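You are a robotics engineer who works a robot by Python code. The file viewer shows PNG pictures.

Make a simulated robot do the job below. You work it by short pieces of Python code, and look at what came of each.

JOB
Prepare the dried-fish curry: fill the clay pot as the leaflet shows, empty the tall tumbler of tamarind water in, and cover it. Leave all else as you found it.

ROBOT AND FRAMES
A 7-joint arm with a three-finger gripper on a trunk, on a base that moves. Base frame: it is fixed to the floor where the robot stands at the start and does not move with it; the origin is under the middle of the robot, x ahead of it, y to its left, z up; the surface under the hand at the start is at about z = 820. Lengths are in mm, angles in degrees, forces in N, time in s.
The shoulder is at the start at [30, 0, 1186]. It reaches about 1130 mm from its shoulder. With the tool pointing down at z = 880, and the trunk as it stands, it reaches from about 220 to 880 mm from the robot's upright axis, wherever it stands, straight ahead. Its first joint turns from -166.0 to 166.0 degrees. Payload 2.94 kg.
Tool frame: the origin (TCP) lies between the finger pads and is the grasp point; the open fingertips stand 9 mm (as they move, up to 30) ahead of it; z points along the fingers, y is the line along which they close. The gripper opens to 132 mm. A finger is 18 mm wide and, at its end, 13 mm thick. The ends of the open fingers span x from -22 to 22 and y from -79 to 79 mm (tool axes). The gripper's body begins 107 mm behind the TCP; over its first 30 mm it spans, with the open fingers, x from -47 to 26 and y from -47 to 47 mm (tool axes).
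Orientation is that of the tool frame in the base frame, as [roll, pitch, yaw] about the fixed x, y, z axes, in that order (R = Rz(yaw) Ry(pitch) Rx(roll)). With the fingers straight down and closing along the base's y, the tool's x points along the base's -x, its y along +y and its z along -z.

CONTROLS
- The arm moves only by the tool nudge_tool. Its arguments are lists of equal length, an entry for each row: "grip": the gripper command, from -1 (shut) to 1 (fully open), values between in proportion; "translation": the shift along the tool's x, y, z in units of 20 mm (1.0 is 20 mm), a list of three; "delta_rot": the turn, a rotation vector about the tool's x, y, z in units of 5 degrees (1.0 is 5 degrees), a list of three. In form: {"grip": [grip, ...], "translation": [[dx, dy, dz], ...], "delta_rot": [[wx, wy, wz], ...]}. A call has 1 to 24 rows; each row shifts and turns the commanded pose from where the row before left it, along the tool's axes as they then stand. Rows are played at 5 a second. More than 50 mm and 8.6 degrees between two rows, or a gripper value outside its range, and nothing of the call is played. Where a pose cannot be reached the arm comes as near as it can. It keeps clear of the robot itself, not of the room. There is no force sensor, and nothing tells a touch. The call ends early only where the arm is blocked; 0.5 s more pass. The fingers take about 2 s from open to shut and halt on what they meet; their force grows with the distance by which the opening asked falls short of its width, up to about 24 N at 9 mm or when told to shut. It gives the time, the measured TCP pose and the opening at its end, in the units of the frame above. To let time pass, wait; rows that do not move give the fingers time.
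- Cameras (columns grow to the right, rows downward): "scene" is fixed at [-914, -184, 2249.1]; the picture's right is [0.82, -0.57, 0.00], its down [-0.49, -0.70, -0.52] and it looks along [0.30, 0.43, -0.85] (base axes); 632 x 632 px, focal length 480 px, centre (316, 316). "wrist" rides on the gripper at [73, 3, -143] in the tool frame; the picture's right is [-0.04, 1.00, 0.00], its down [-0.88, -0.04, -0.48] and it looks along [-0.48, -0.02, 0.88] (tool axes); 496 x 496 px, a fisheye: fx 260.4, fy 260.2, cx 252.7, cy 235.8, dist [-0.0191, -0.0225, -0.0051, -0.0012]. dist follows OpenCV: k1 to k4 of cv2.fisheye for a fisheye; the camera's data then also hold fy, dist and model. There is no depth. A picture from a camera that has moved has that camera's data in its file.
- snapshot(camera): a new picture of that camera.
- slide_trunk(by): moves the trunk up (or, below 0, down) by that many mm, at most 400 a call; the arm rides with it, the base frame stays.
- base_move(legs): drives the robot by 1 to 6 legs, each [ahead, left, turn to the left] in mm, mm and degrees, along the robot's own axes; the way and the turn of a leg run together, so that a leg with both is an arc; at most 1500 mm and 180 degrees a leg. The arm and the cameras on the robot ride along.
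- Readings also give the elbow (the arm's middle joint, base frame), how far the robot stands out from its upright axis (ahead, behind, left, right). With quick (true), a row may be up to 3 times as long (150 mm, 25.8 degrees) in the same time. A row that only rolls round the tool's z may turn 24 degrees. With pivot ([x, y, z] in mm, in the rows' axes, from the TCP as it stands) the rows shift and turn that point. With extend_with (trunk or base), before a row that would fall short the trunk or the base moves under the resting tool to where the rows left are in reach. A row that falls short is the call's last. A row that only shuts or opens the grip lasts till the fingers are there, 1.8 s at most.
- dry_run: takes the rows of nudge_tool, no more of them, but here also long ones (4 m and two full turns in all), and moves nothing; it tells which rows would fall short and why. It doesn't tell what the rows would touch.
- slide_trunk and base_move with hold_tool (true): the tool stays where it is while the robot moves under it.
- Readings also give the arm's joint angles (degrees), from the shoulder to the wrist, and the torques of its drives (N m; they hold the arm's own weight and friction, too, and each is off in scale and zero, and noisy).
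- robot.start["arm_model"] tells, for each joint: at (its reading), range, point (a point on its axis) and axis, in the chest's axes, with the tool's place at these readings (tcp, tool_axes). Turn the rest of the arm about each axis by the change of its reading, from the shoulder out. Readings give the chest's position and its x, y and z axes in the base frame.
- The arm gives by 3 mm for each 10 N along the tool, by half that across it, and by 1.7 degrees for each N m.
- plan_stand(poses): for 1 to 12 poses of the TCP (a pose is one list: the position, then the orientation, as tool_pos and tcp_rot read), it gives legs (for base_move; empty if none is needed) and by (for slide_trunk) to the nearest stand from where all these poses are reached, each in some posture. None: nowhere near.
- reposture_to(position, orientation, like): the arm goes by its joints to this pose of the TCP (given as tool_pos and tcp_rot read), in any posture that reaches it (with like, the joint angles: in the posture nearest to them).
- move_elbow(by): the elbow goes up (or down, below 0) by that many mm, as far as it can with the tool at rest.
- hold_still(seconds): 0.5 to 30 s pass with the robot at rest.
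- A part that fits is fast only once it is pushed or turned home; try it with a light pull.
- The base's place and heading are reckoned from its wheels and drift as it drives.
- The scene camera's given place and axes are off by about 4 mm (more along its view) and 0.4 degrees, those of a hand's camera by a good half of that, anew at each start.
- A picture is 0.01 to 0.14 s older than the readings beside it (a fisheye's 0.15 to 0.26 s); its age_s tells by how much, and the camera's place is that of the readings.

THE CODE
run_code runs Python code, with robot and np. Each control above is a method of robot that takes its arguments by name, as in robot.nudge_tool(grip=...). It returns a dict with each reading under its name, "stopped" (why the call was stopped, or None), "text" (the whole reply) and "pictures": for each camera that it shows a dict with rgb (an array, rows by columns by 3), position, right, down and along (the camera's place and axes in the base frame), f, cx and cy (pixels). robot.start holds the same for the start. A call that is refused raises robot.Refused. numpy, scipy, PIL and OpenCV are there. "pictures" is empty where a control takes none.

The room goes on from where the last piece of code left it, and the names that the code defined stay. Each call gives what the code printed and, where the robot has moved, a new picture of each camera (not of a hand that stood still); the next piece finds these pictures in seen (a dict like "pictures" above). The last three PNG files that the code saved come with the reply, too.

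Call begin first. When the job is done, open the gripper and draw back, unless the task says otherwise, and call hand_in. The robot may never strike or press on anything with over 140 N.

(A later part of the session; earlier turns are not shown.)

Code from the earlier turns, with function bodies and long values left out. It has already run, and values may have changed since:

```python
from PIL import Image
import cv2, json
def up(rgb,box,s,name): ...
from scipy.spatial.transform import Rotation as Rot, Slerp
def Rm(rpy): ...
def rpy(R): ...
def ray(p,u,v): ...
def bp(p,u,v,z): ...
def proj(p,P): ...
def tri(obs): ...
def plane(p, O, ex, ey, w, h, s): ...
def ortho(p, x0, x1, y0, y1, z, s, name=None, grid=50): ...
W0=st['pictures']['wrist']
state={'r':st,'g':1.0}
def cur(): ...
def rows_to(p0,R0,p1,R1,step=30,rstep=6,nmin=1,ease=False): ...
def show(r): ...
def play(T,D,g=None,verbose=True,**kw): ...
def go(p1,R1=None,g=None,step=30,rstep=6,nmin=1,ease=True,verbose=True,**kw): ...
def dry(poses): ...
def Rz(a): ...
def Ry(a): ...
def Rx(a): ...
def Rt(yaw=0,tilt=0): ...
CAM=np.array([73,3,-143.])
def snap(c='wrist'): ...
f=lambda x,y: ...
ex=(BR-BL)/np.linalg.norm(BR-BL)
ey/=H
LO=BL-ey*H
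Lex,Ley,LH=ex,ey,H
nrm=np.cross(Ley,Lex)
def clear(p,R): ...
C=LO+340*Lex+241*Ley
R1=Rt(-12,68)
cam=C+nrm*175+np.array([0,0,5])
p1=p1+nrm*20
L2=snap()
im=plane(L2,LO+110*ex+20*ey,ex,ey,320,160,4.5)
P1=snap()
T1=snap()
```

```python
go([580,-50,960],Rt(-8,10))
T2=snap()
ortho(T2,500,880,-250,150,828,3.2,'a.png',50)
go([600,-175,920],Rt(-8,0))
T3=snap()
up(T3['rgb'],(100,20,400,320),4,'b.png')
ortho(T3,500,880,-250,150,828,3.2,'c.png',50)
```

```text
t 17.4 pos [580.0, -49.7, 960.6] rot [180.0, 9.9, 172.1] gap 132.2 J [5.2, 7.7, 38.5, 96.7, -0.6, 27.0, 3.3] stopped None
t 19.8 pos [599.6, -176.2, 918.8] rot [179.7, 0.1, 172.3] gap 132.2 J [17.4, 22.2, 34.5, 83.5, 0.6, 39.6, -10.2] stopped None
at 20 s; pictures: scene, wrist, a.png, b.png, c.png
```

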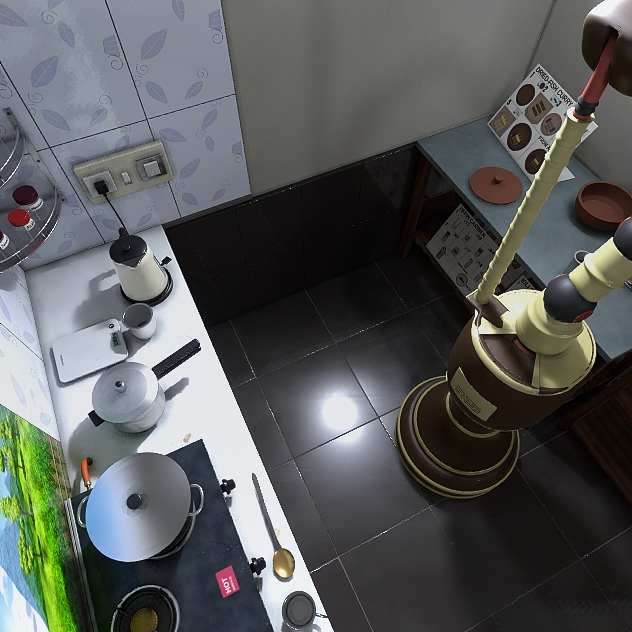

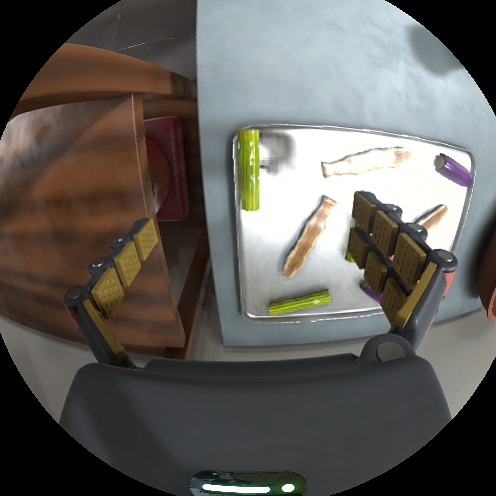

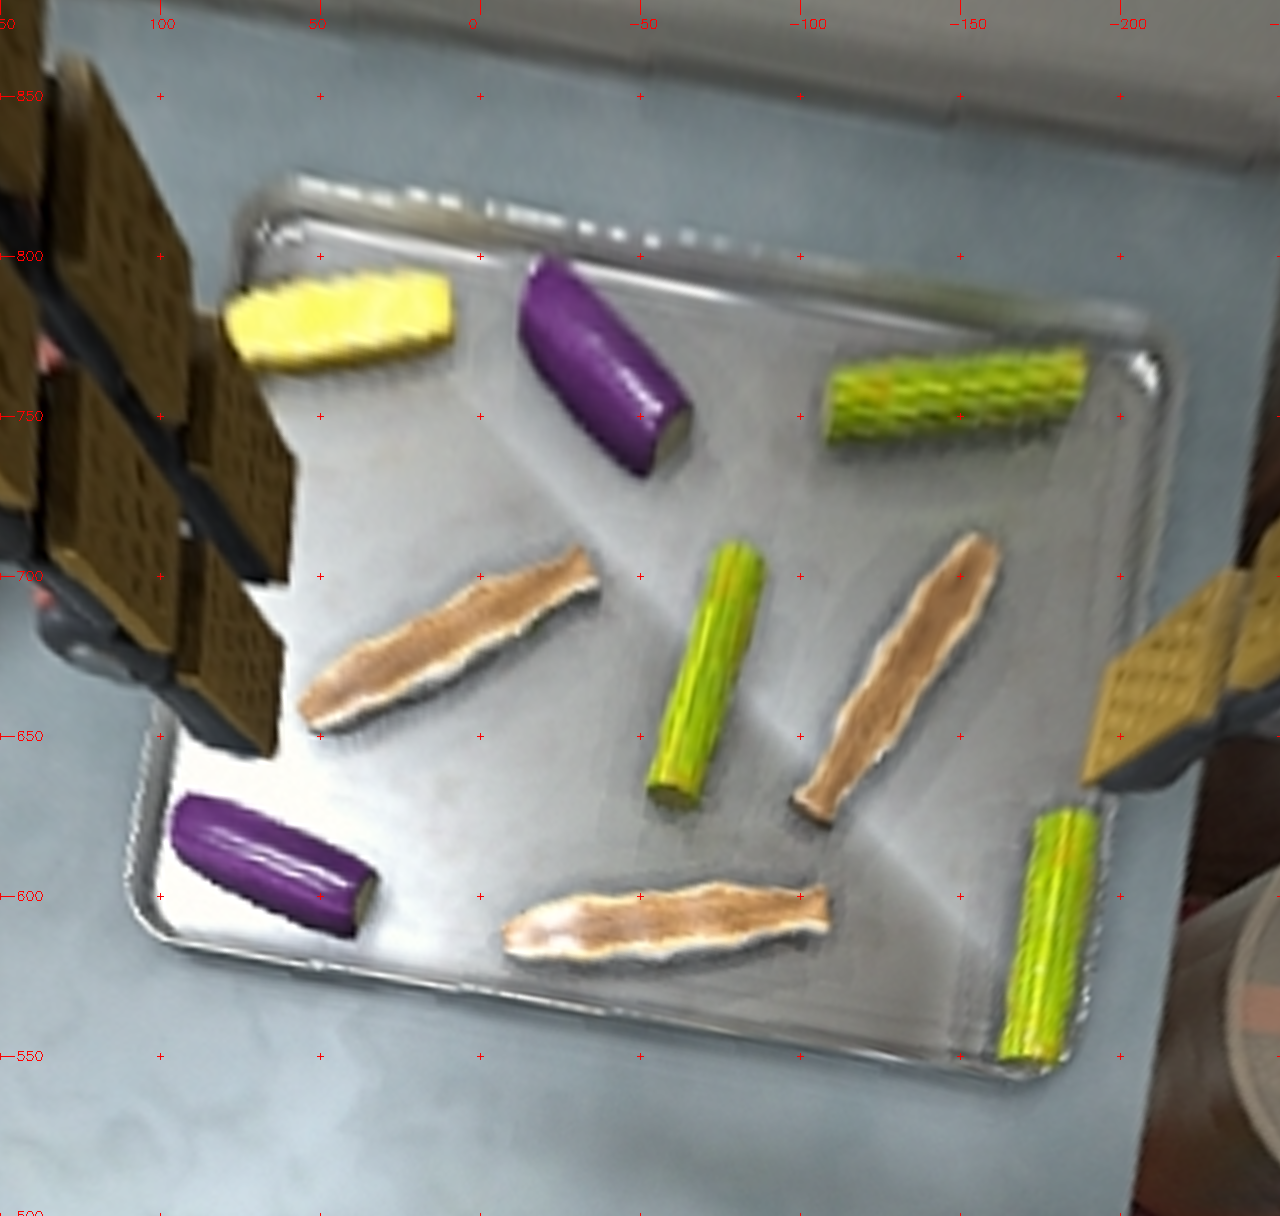

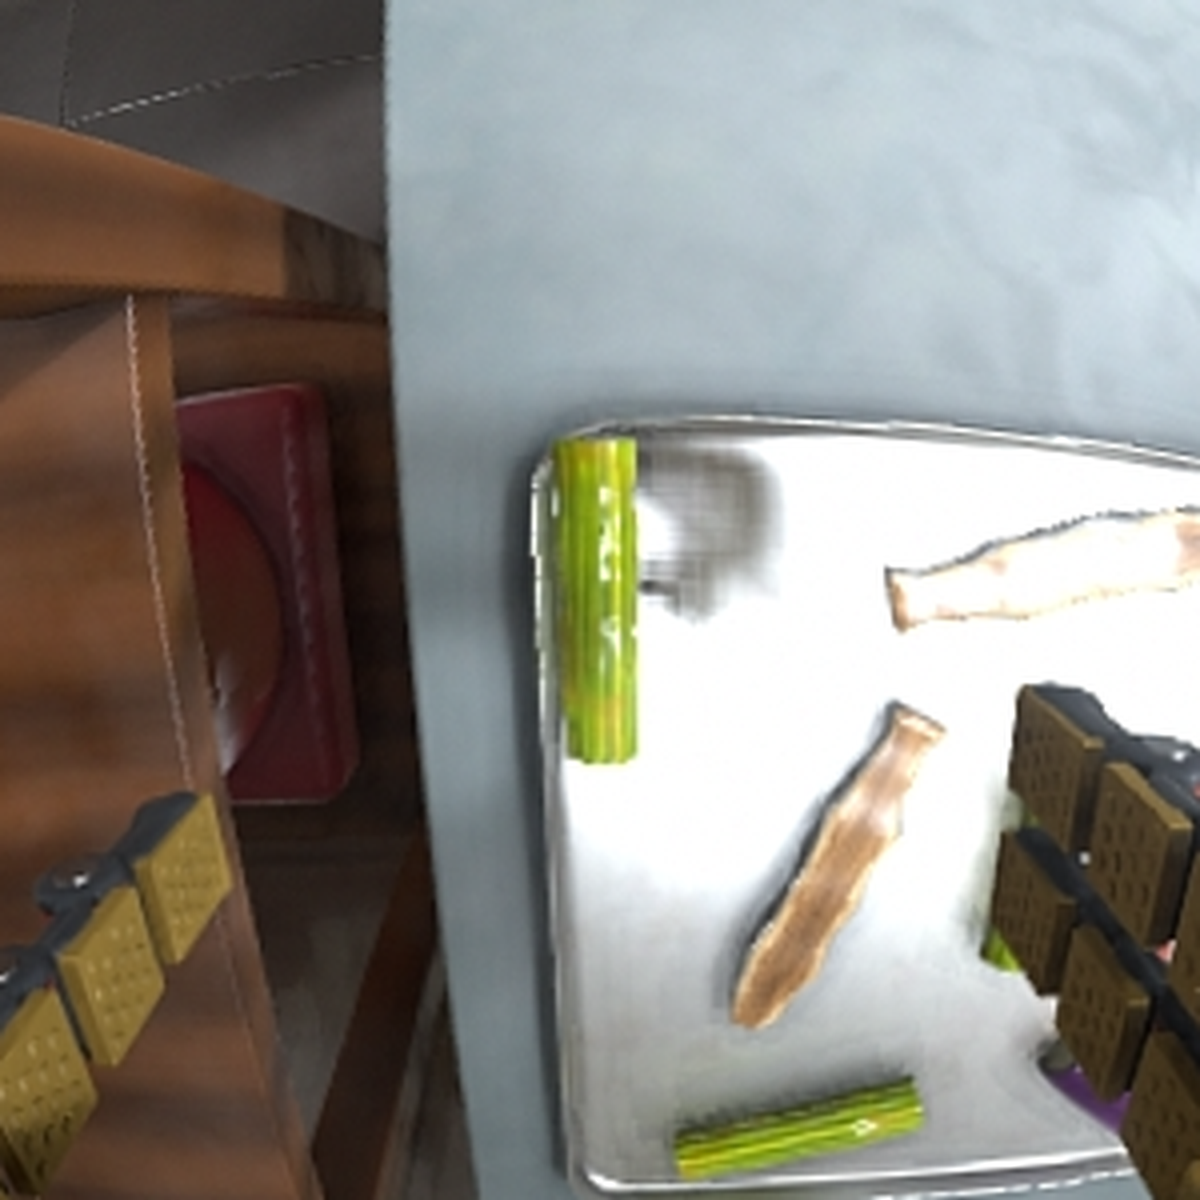

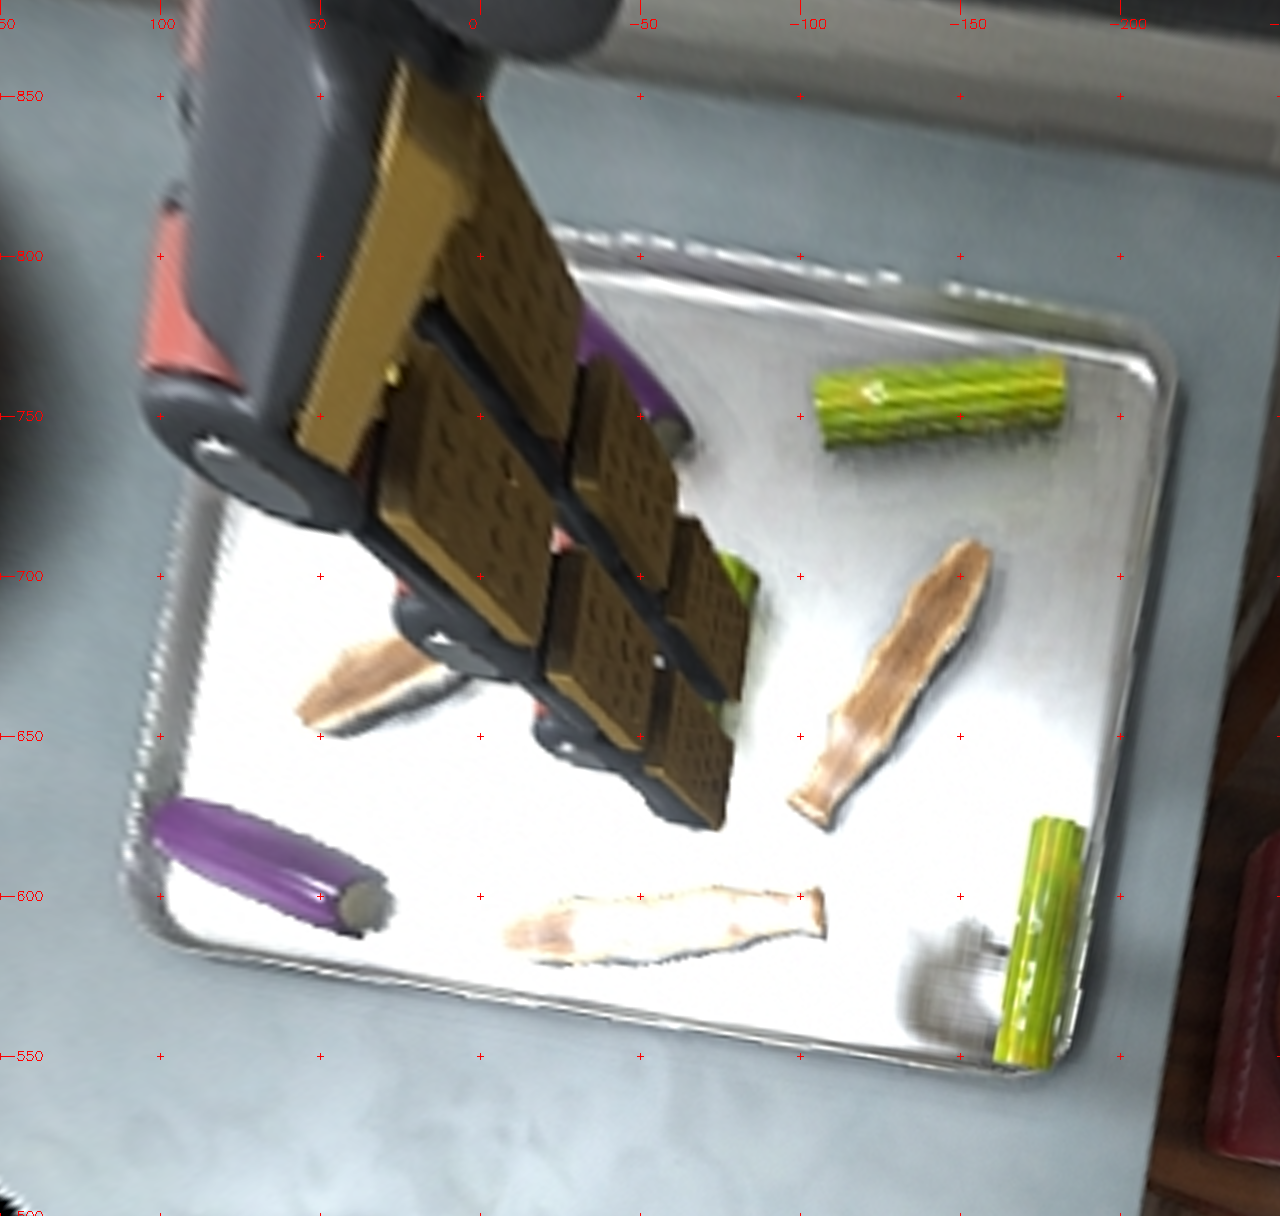

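```python
go([450,-100,960],Rt(-8,0))
def grip(g,n=3,verbose=True):
    r=play([[0,0,0]]*n,[[0,0,0]]*n,g,verbose=False)
    if verbose: print('grip',g,'gap',r['finger_gap'],'t',r['t'],r['tool_pos'])
    return r
G={}
for g in [1,0,-0.3,-0.5,-0.7,-1]:
    r=grip(g,4); G[g]=(r['finger_gap'],snap(),cur())
ims=[]
for g in G:
    im=Image.fromarray(G[g][1]['rgb']).crop((130,130,380,380)).resize((500,500),Image.LANCZOS); ims.append(np.array(im))
Image.fromarray(np.vstack([np.hstack(ims[:3]),np.hstack(ims[3:])])).save('a.png')
```

```text
t 22.5 pos [449.5, -98.9, 960.2] rot [-180.0, -0.4, 172.0] gap 132.2 J [13.3, -0.6, 39.9, 108.1, -0.1, 32.7, -5.1] stopped None
grip 1 gap 132.2 t 23.4 [449.5, -99.0, 960.2]
grip 0 gap 65.7 t 25.4 [450.7, -98.2, 962.0]
grip -0.3 gap 45.5 t 27.0 [450.4, -98.3, 961.5]
grip -0.5 gap 32.7 t 28.6 [450.3, -98.3, 960.9]
grip -0.7 gap 19.4 t 30.0 [449.9, -98.4, 961.4]
grip -1 gap 0.0 t 31.6 [449.9, -98.2, 960.8]
at 32 s; pictures: scene, wrist, a.png
```

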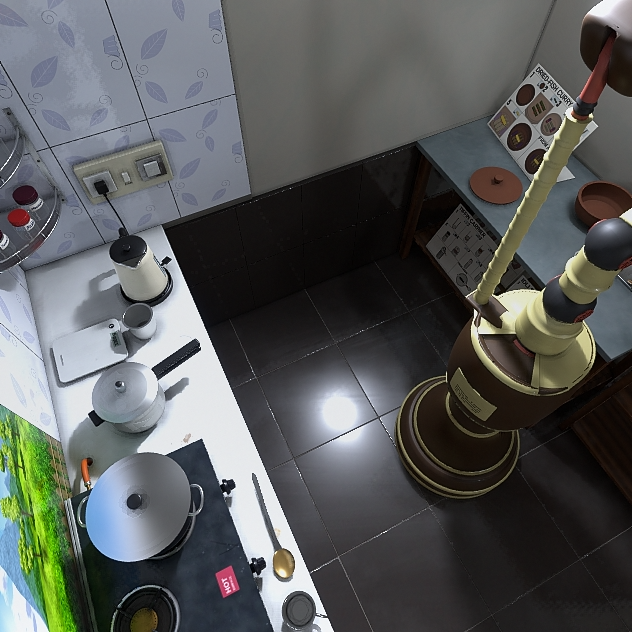

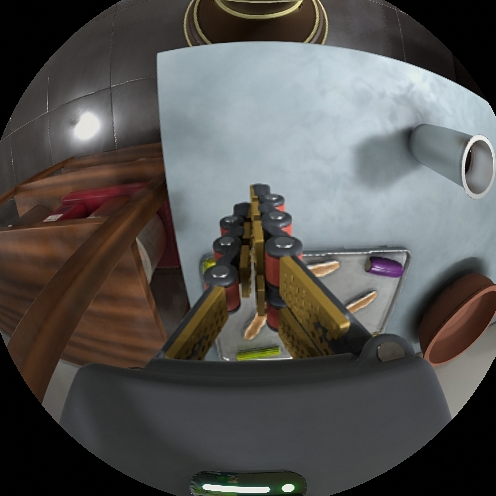

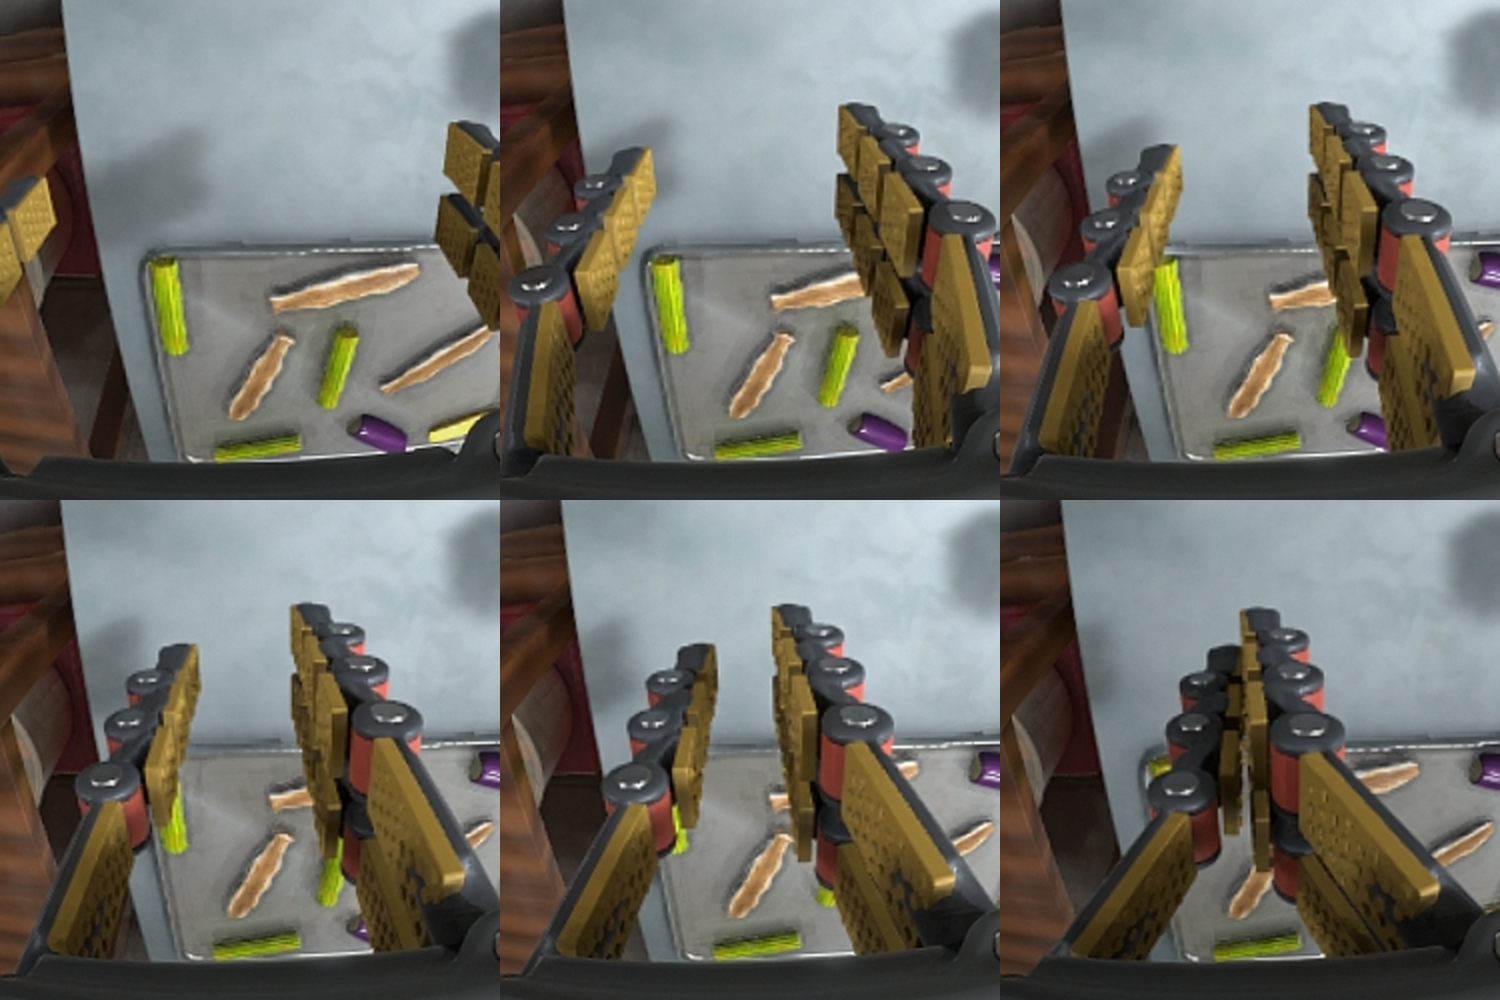

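```python
tips={1:((449,123),(46,179)),0:((840-500,105),(652-500,150)),-0.3:((1311-1000,104),(1181-1000,146)),-0.5:((291,605-500),(198,645-500)),-0.7:((772-500,606-500),(717-500,645-500)),-1:((1241-1000,609-500),(1247-1000,647-500))}
for g,(a,b) in tips.items():
    gap,p,(tp,R)=G[g]; o=R.T@(p['position']-tp); out=[]
    for (x,y),xx in ((a,22),(b,9)):
        d=R.T@ray(p,130+x/2-.5,130+y/2-.5); out.append(np.round(o+d*(xx-o[0])/d[0],1))
    print(g,gap,np.round(o,1),out)
def o2uv(p,c,r,x1=880,y1=150,s=3.2,z=828): return (p,*proj(p,[x1-r/s,y1-c/s,z]))
print('fish tail',tri([o2uv(T1,828,822),o2uv(T2,831,822),o2uv(T3,826,826)]))
print('fish tail2',tri([o2uv(T1,822,888),o2uv(T2,826,886),o2uv(T3,821,886)]))
print('fish head',tri([o2uv(T1,975,537),o2uv(T2,981,533),o2uv(T3,970,539)]))
print('fish head2',tri([o2uv(T1,501,938),o2uv(T2,503,938),o2uv(T3,502,939)]))
print('stick corner mid',tri([o2uv(T1,1043,946),o2uv(T2,1049,935),o2uv(T3,1041,942)]))
print('stick far mid',tri([o2uv(T1,950,399),o2uv(T2,956,395),o2uv(T3,940,400)]))
print('stick mid',tri([o2uv(T1,703,683),o2uv(T2,706,675)]))
print('brinjal near',tri([o2uv(T1,270,864),o2uv(T2,275,865),o2uv(T3,268,866)]))
ortho(G[1][1],500,880,-250,150,828,3.2,'a.png',50)
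ortho(W0,600,1000,60,460,828,2.8,'b.png',50)
```

```text
1 132.2 [  71.8    3.8 -144.3] [array([22. , 63.5, -0.2]), array([  9. , -63.4,  -0.8])]
0 65.7 [  72.8    4.1 -142.1] [array([22. , 33.8, 26.2]), array([  9. , -31.2,  24.5])]
-0.3 45.5 [  73.6    2.8 -143.4] [array([22. , 23.3, 29.8]), array([  9. , -22.8,  28. ])]
-0.5 32.7 [  73.2    3.1 -142.6] [array([22. , 16.7, 29.4]), array([  9. , -16.2,  28.5])]
-0.7 19.4 [  72.7    3.6 -143.4] [array([22. , 10.5, 25.9]), array([ 9. , -8.9, 24.9])]
-1 0.0 [  72.9    3.5 -143.6] [array([22. , -0.2, 24.7]), array([ 9. ,  1.3, 22.5])]
fish tail (array([ 622.46439784, -108.72595037,  828.73174769]), [[-0.2, -0.5], [0.5, -0.3], [-0.4, 0.9]])
fish tail2 (array([ 602.51566914, -107.02676432,  829.62896559]), [[-0.4, 0.0], [0.6, -0.0], [-0.1, -0.1]])
fish head (array([ 710.63977041, -153.93525803,  830.71311246]), [[-0.4, -0.5], [0.8, -0.3], [-0.5, 0.9]])
fish head2 (array([586.79791345,  -6.82859493, 827.89418324]), [[-0.2, -0.0], [0.3, -0.1], [-0.0, 0.2]])
stick corner mid (array([ 585.06807324, -174.63430912,  832.75999643]), [[-0.5, 0.3], [0.1, -0.7], [0.6, 0.6]])
stick far mid (array([ 752.23567257, -145.30536578,  832.28111725]), [[-0.2, -0.9], [1.0, -0.1], [-0.9, 1.0]])
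stick mid (array([666.02466033, -69.59238632, 832.29409491]), [[-0.3, 0.1], [0.3, -0.1]])
brinjal near (array([609.53485403,  64.84641381, 828.76905956]), [[-0.5, -0.4], [0.9, 0.1], [-0.3, 0.4]])
at 32 s; pictures: a.png, b.png
```

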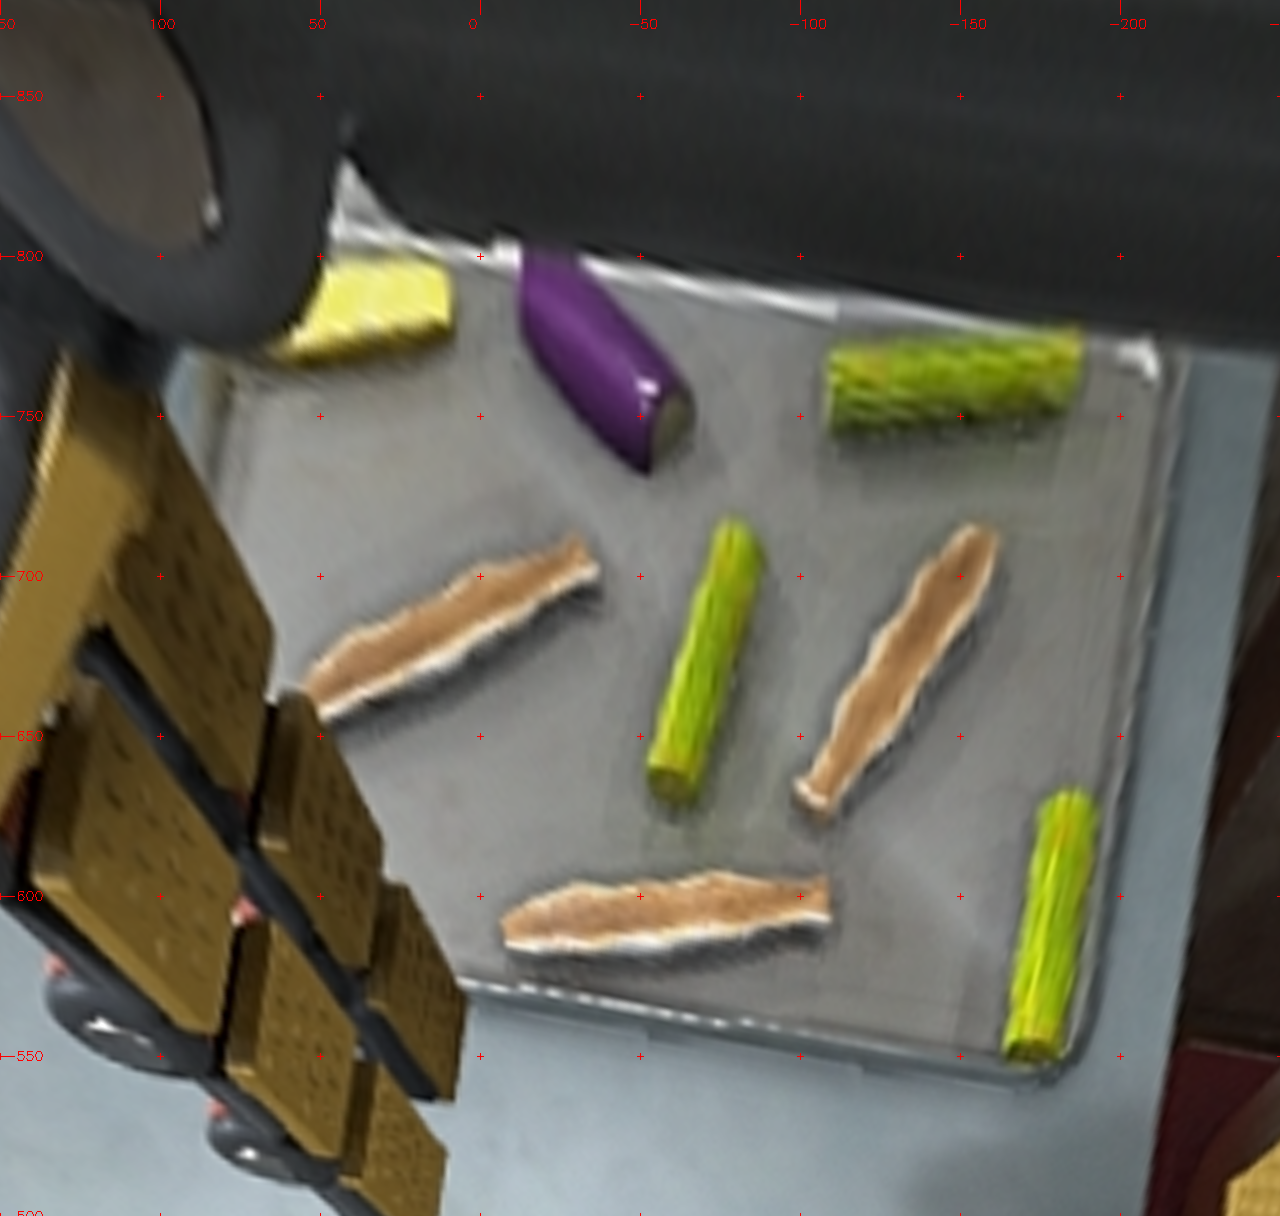

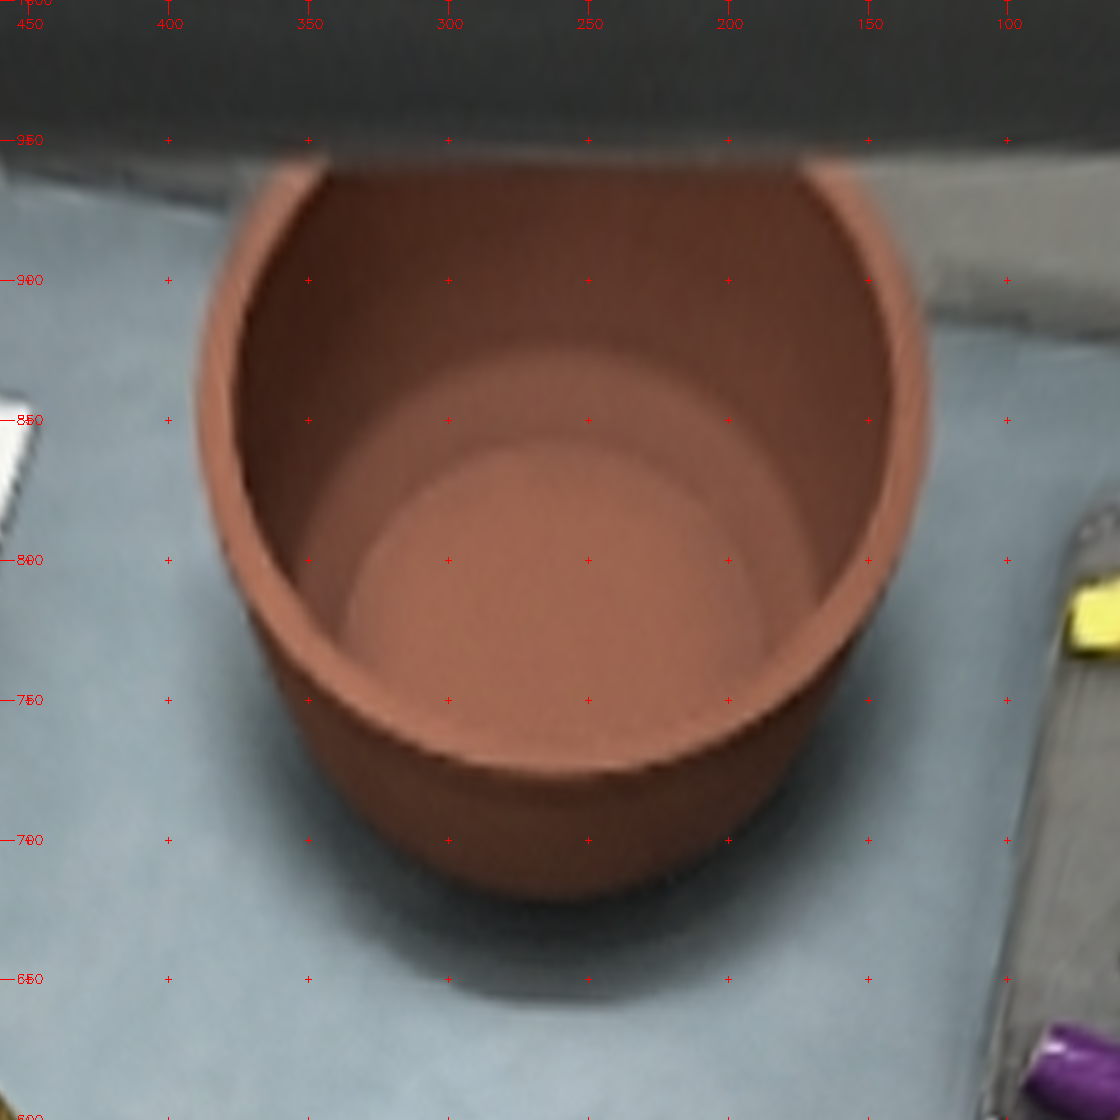

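```python
grip(0.2,3)
go([560,-175,900],Rt(-8,25))
r=robot.snapshot(camera='wrist'); print(r['text']); print({k:v for k,v in r['pictures']['wrist'].items() if k!='rgb'})
r=robot.hold_still(seconds=0.6); show(r); state['r']=r
r=robot.snapshot(camera='wrist'); print({k:v for k,v in r['pictures']['wrist'].items() if k!='rgb'})
T4=r['pictures']['wrist']
up(T4['rgb'],(170,110,350,290),6,'a.png')
```

```text
grip 0.2 gap 79.1 t 33.6 [451.0, -97.4, 960.5]
t 35.7 pos [559.0, -177.2, 900.4] rot [179.7, 24.9, 171.7] gap 79.1 J [21.3, -6.8, 69.0, 85.9, 38.5, 9.3, -49.9] stopped None
taken
{'position': array([ 434.9, -155.5,  999.7]), 'right': array([0.1819, 0.983 , 0.0234]), 'down': array([ 0.5834, -0.127 ,  0.8022]), 'along': array([ 0.7916, -0.1323, -0.5966]), 'f': 260.4, 'cx': 252.7, 'cy': 235.8, 'fy': 260.2, 'dist': array([-0.0191, -0.0225, -0.0051, -0.0012]), 'model': 'fisheye', 'age_s': 0.208}
t 36.3 pos [558.5, -177.6, 899.9] rot [179.7, 24.9, 171.7] gap 79.1 J [21.4, -6.9, 69.4, 85.7, 38.6, 9.4, -50.1] stopped None
{'position': array([ 434.4, -156. ,  999.2]), 'right': array([0.181 , 0.9832, 0.0237]), 'down': array([ 0.5834, -0.1267,  0.8023]), 'along': array([ 0.7918, -0.1314, -0.5965]), 'f': 260.4, 'cx': 252.7, 'cy': 235.8, 'fy': 260.2, 'dist': array([-0.0191, -0.0225, -0.0051, -0.0012]), 'model': 'fisheye', 'age_s': 0.208}
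at 36 s; pictures: scene, wrist, a.png
```

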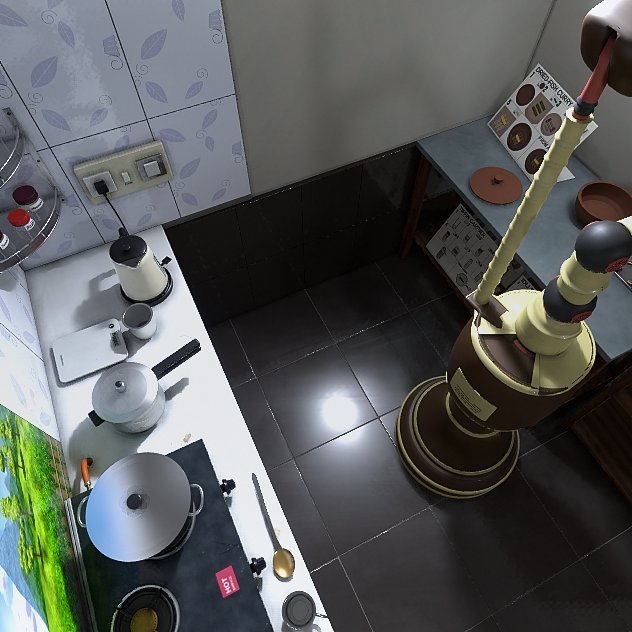

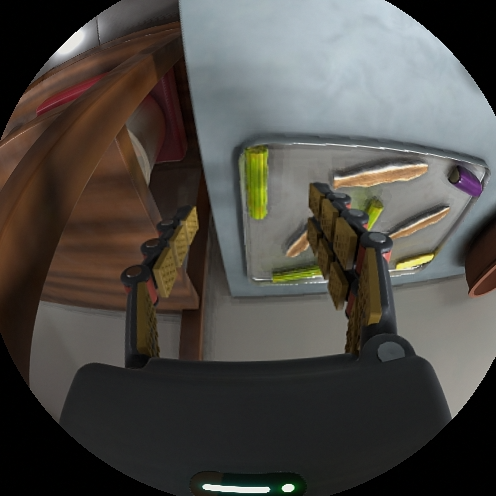

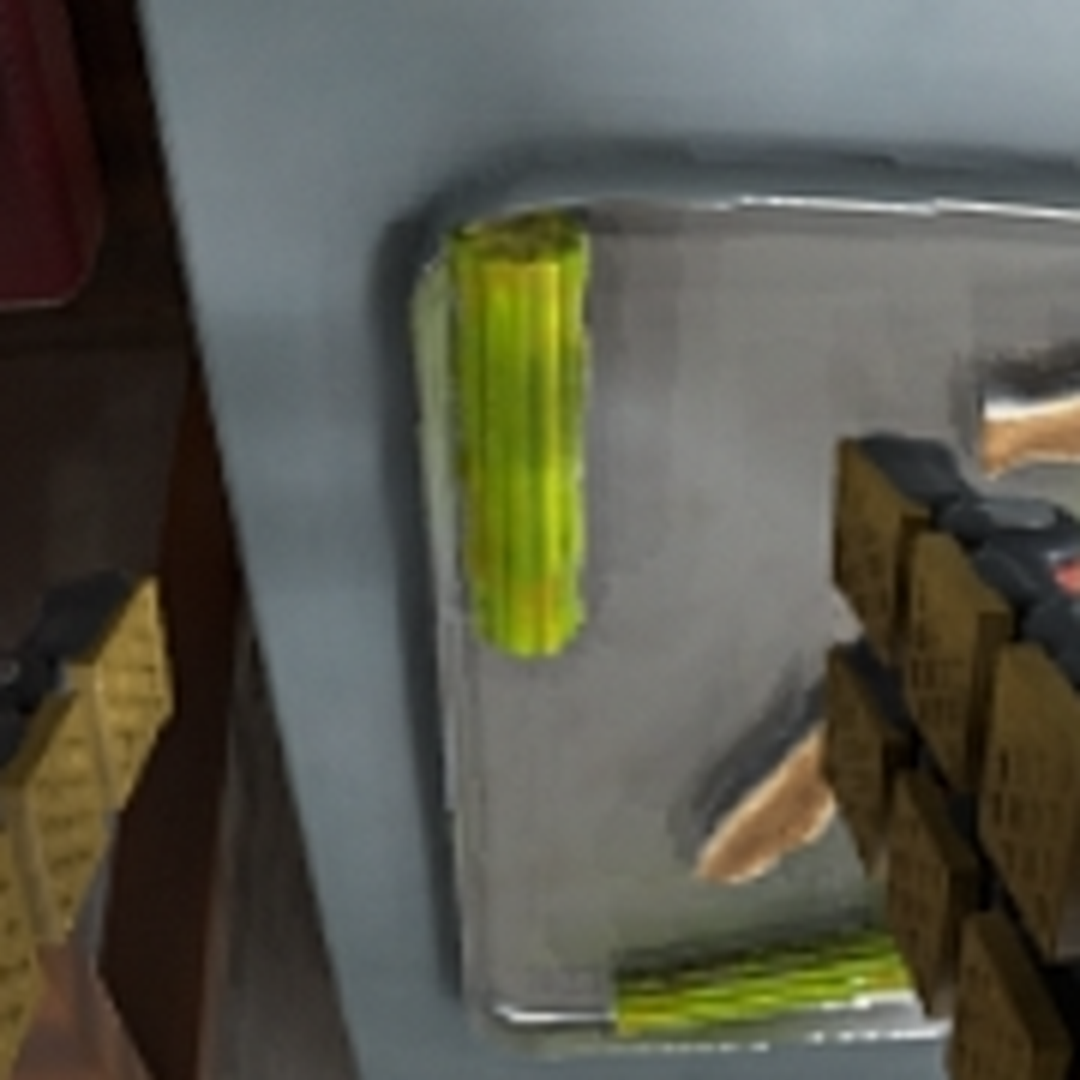

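```python
def meas():
    r=state['r']; return np.array(r['tool_pos'],float),Rm(r['tcp_rot'])
state['cmd']=meas()
def cur(): return state['cmd'][0].copy(),state['cmd'][1].copy()
def play(T,D,g=None,verbose=True,blend=0.4,**kw):
    if g is not None: state['g']=g
    for i in range(0,len(T),24):
        t=T[i:i+24]; d=D[i:i+24]
        r=robot.nudge_tool(grip=[state['g']]*len(t),translation=t,delta_rot=d,**kw)
        state['r']=r
        p,R=cur()
        piv=np.array(kw.get('pivot',[0,0,0]),float)
        for a,b in zip(t,d):
            q=p+R@piv+R@np.array(a)*20; R=R@Rot.from_rotvec(np.radians(np.array(b)*5)).as_matrix(); p=q-R@piv
        pm,Rme=meas(); dp=pm-p; dr=Rot.from_matrix(Rme@R.T).as_rotvec()
        if r['stopped']:
            print(r['text']); state['cmd']=(pm,Rme); break
        state['cmd']=(p+blend*dp,Rot.from_rotvec(blend*dr).as_matrix()@R)
    state['dev']=dp
    if verbose: print('t',r['t'],'pos',r['tool_pos'],'rot',r['tcp_rot'],'gap',r['finger_gap'],'dev',np.round(dp,1),np.round(np.degrees(dr),1),'J',r['joint angles'],r['stopped'] or '')
    return r
def gg(gap): return float(np.clip(gap/66.-1,-1,1))
def grip(gap,n=3,verbose=True,blend=0.0):
    return play([[0,0,0]]*n,[[0,0,0]]*n,gg(gap),verbose=verbose,blend=blend)
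go([490,-100,880],Rt(-8,0),g=gg(20))
go([490,-100,858],Rt(-8,0),step=8)
for z in [855,853,851.5,850,848.5,847,845.5]:
    r=go([490,-100,z],Rt(-8,0),blend=0,verbose=False); print(z,r['tool_pos'],r['tcp_rot'],r['joint torques'],r['finger_gap'])
    if r['tool_pos'][2]-z>2.2: break
TT=snap()
go([490,-100,880],Rt(-8,0),blend=0)
```

```text
t 38.1 pos [490.6, -99.0, 880.2] rot [-179.7, 0.2, 172.1] gap 19.9 dev [0.6 1.  0.2] [-0.3 -0.2  0.1] J [12.1, 15.9, 36.6, 104.3, -0.7, 22.7, -3.6] 
t 39.4 pos [490.5, -99.6, 859.0] rot [-179.7, 0.2, 172.1] gap 19.9 dev [0.5 0.4 1. ] [-0.3 -0.2  0.1] J [12.3, 18.1, 37.7, 103.1, -0.6, 20.7, -3.8] 
855 [491.4, -101.1, 854.8] [-179.9, -0.4, 172.1] [0.02, -31.0, -16.65, -5.1, 0.16, 0.03, -0.13] 19.9
853 [489.7, -98.5, 853.1] [-179.9, -0.4, 172.1] [-0.47, -30.08, -16.04, -5.31, -0.02, 0.08, -0.03] 19.9
851.5 [489.2, -99.5, 851.9] [-179.9, -0.4, 172.1] [0.04, -30.39, -16.52, -6.18, 0.03, 0.02, -0.11] 19.9
850 [490.5, -98.3, 850.1] [-179.9, -0.4, 172.1] [-0.24, -30.5, -16.49, -5.45, 0.05, 0.09, -0.19] 19.9
848.5 [490.0, -99.0, 847.7] [180.0, -0.4, 172.1] [1.05, -30.26, -15.94, -4.82, 0.06, 0.06, -0.09] 19.9
847 [489.9, -98.9, 847.7] [180.0, -0.3, 172.1] [-1.15, -27.82, -15.22, -5.62, 0.13, -0.25, -0.03] 19.9
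845.5 [489.9, -98.9, 847.6] [-180.0, -0.1, 172.0] [1.13, -24.89, -13.52, -4.54, -0.18, -0.33, -0.07] 19.9
t 43.6 pos [489.6, -99.1, 880.2] rot [-179.9, -0.2, 172.0] gap 19.9 dev [-0.4  0.9  0.2] [-0.1  0.2  0. ] J [12.2, 16.2, 36.5, 103.9, -0.1, 23.4, -4.3]
at 44 s; pictures: scene, wrist
```

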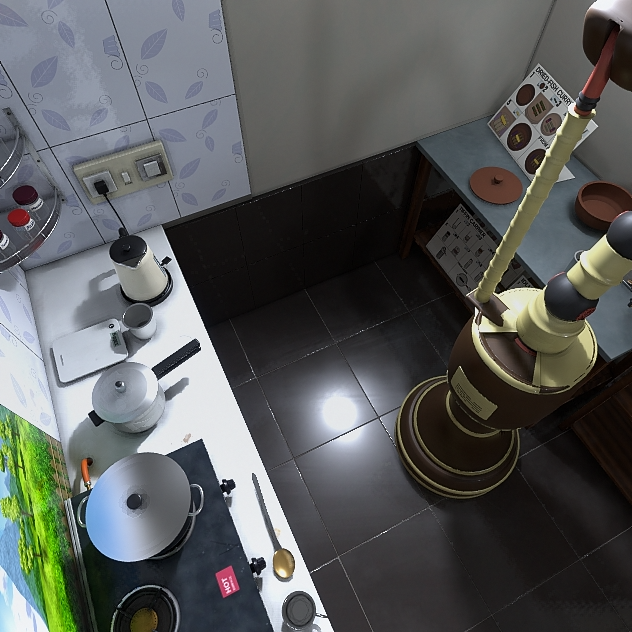

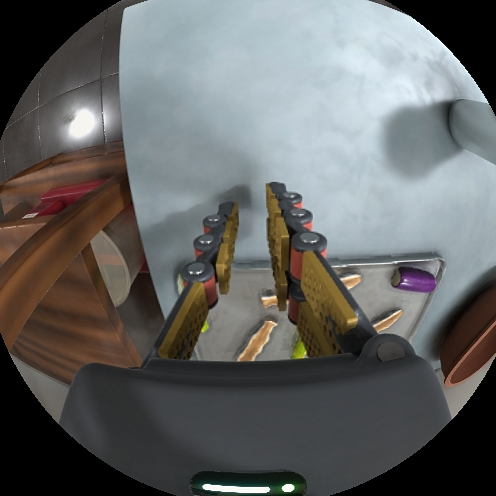

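```python
TIP=27.7
def view(p,c,z,half=70,s=7,name='a.png',foot=None,marks=(),grid=10):
    x1=c[0]+half; y1=c[1]+half
    im=plane(p,[x1,y1,z],[0,-1,0],[-1,0,0],2*half,2*half,s).copy()
    px=lambda q:(int(round((y1-q[1])*s)),int(round((x1-q[0])*s)))
    if grid:
      for x in range(int(np.ceil((c[0]-half)/grid))*grid,int(x1)+1,grid):
        if x%(2*grid)==0: cv2.putText(im,str(x),(2,px((x,0))[1]+4),0,0.45,(255,0,0),1)
        for y in range(int(np.ceil((c[1]-half)/grid))*grid,int(y1)+1,grid):
            cv2.circle(im,px((x,y)),1,(255,0,0),-1)
      for y in range(int(np.ceil((c[1]-half)/grid))*grid,int(y1)+1,grid):
        if y%(2*grid)==0: cv2.putText(im,str(y),(px((0,y))[0]-14,12),0,0.45,(255,0,0),1)
    if foot:
        fc,yaw,gap=foot; R=Rt(yaw)
        for xa,xb,sg in((-9,9,-1),(4,22,1),(-22,-4,1)):
            pts=[np.array([fc[0],fc[1],0])+R@np.array([x,sg*y,0]) for x,y in((xa,gap/2),(xb,gap/2),(xb,gap/2+13),(xa,gap/2+13))]
            cv2.polylines(im,[np.array([px(q) for q in pts])],True,(0,255,255),1)
        cv2.drawMarker(im,px(fc),(0,255,255),cv2.MARKER_CROSS,14,1)
    for m in marks:
        if len(m)==2: cv2.drawMarker(im,px(m),(0,0,255),cv2.MARKER_CROSS,12,1)
        elif len(m)==3: cv2.circle(im,px(m),int(m[2]*s),(0,0,255),1)
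        else:
            x,y,a,L,Wd=m; u=np.array([np.cos(np.radians(a)),np.sin(np.radians(a))]); v=np.array([-u[1],u[0]])
            cv2.polylines(im,[np.array([px(np.array([x,y])+u*L/2*i+v*Wd/2*j) for i,j in((1,1),(1,-1),(-1,-1),(-1,1))])],True,(0,0,255),1)
    if name: Image.fromarray(im).save(name)
    return im
go([587,-174.8,885],Rt(-7.9),g=gg(40))
A=snap()
view(A,(587,-175),832.3,foot=((587,-174.8),-7.9,24));
```

```text
t 45.9 pos [587.4, -172.7, 885.0] rot [179.5, -0.1, 172.1] gap 40.2 dev [0.4 2.1 0. ] [ 0.5  0.  -0. ] J [17.5, 26.9, 30.5, 88.2, 0.8, 34.3, -10.2]
at 46 s; pictures: scene, wrist, a.png
```

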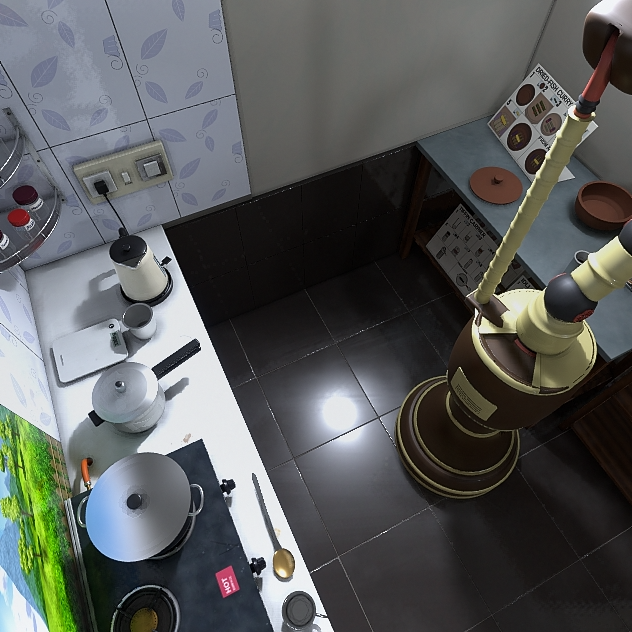

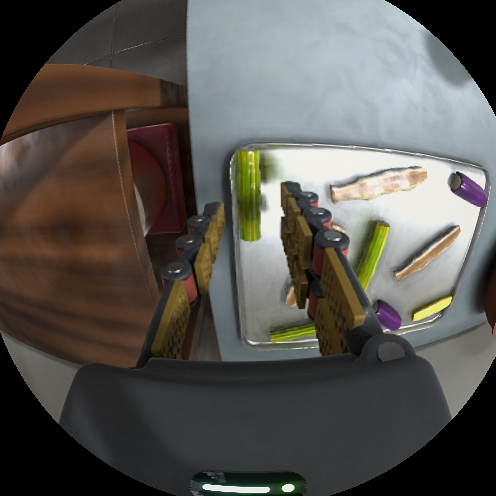

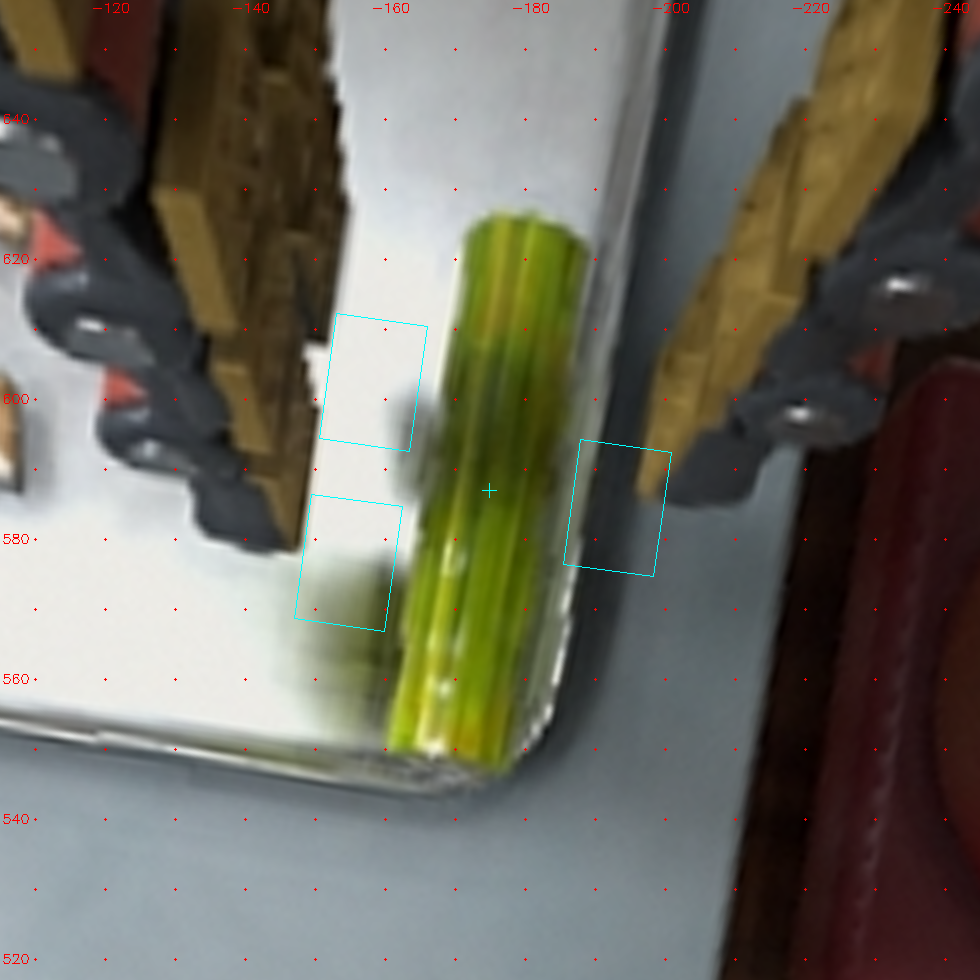

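```python
def tq(r): return np.array(r['joint torques'])
def descend(zmin,dz=1.0,thr=1.6,verbose=True):
    p,R=cur(); base=[]; z=p[2]
    while z>zmin+1e-6:
        z=max(z-dz,zmin)
        r=go([p[0],p[1],z],R,blend=0,verbose=False); t=tq(r); s=t[1]+t[2]
        d=s-np.median(base) if base else 0
        if verbose: print(round(z,1),r['tool_pos'],r['tcp_rot'],t[1:6],round(d,1))
        if base and d>thr*1.6: print('contact at',r['tool_pos'][2]); return r['tool_pos'][2]
        if d<1: base.append(s)
    return None
go([586,-174.2,874],Rt(-8.5),g=gg(23),step=6,nmin=4)
A=snap()
go([586,-174.2,867],Rt(-8.5),step=4)
descend(855)
B=snap()
view(B,(587,-175),832.3,foot=((586,-174.2),-8.5,23));
```

```text
t 47.3 pos [587.3, -174.2, 874.8] rot [179.9, -0.2, 171.5] gap 23.0 dev [ 1.3 -0.   0.8] [ 0.1  0.2 -0. ] J [17.5, 27.8, 30.9, 87.9, 0.2, 33.3, -9.4] 
t 48.1 pos [587.3, -174.2, 866.4] rot [-179.8, 0.2, 171.6] gap 23.0 dev [ 1.3  0.  -0.6] [-0.2 -0.2  0.1] J [17.4, 28.2, 31.4, 87.9, 0.0, 32.1, -9.0] 
865.8 [586.6, -173.3, 866.1] [-179.8, 0.2, 171.6] [-36.49 -18.97  -7.97  -0.09   0.26] 0
864.8 [585.7, -174.0, 865.4] [-179.8, 0.2, 171.7] [-37.03 -18.83  -8.1    0.09   0.08] -0.4
863.8 [585.3, -173.6, 864.2] [-179.8, 0.2, 171.7] [-36.99 -18.94  -8.12  -0.04   0.1 ] -0.3
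862.8 [586.4, -173.9, 863.6] [-179.8, 0.2, 171.7] [-37.08 -18.83  -8.19  -0.05   0.13] -0.0
861.8 [586.5, -174.0, 862.3] [-179.8, 0.2, 171.7] [-37.25 -18.39  -8.3    0.08   0.06] 0.2
860.8 [585.7, -174.6, 861.3] [-179.8, 0.2, 171.7] [-3.567e+01 -1.798e+01 -7.250e+00  2.000e-02  4.300e-01] 2.2
859.8 [585.6, -174.6, 861.3] [-179.8, 0.2, 171.6] [-35.51 -18.1   -7.91  -0.06   0.21] 2.2
858.8 [585.6, -174.6, 861.2] [-179.7, 0.2, 171.6] [-33.4  -17.46  -7.58   0.1   -0.28] 5.0
contact at 861.2
at 52 s; pictures: scene, wrist, a.png
```

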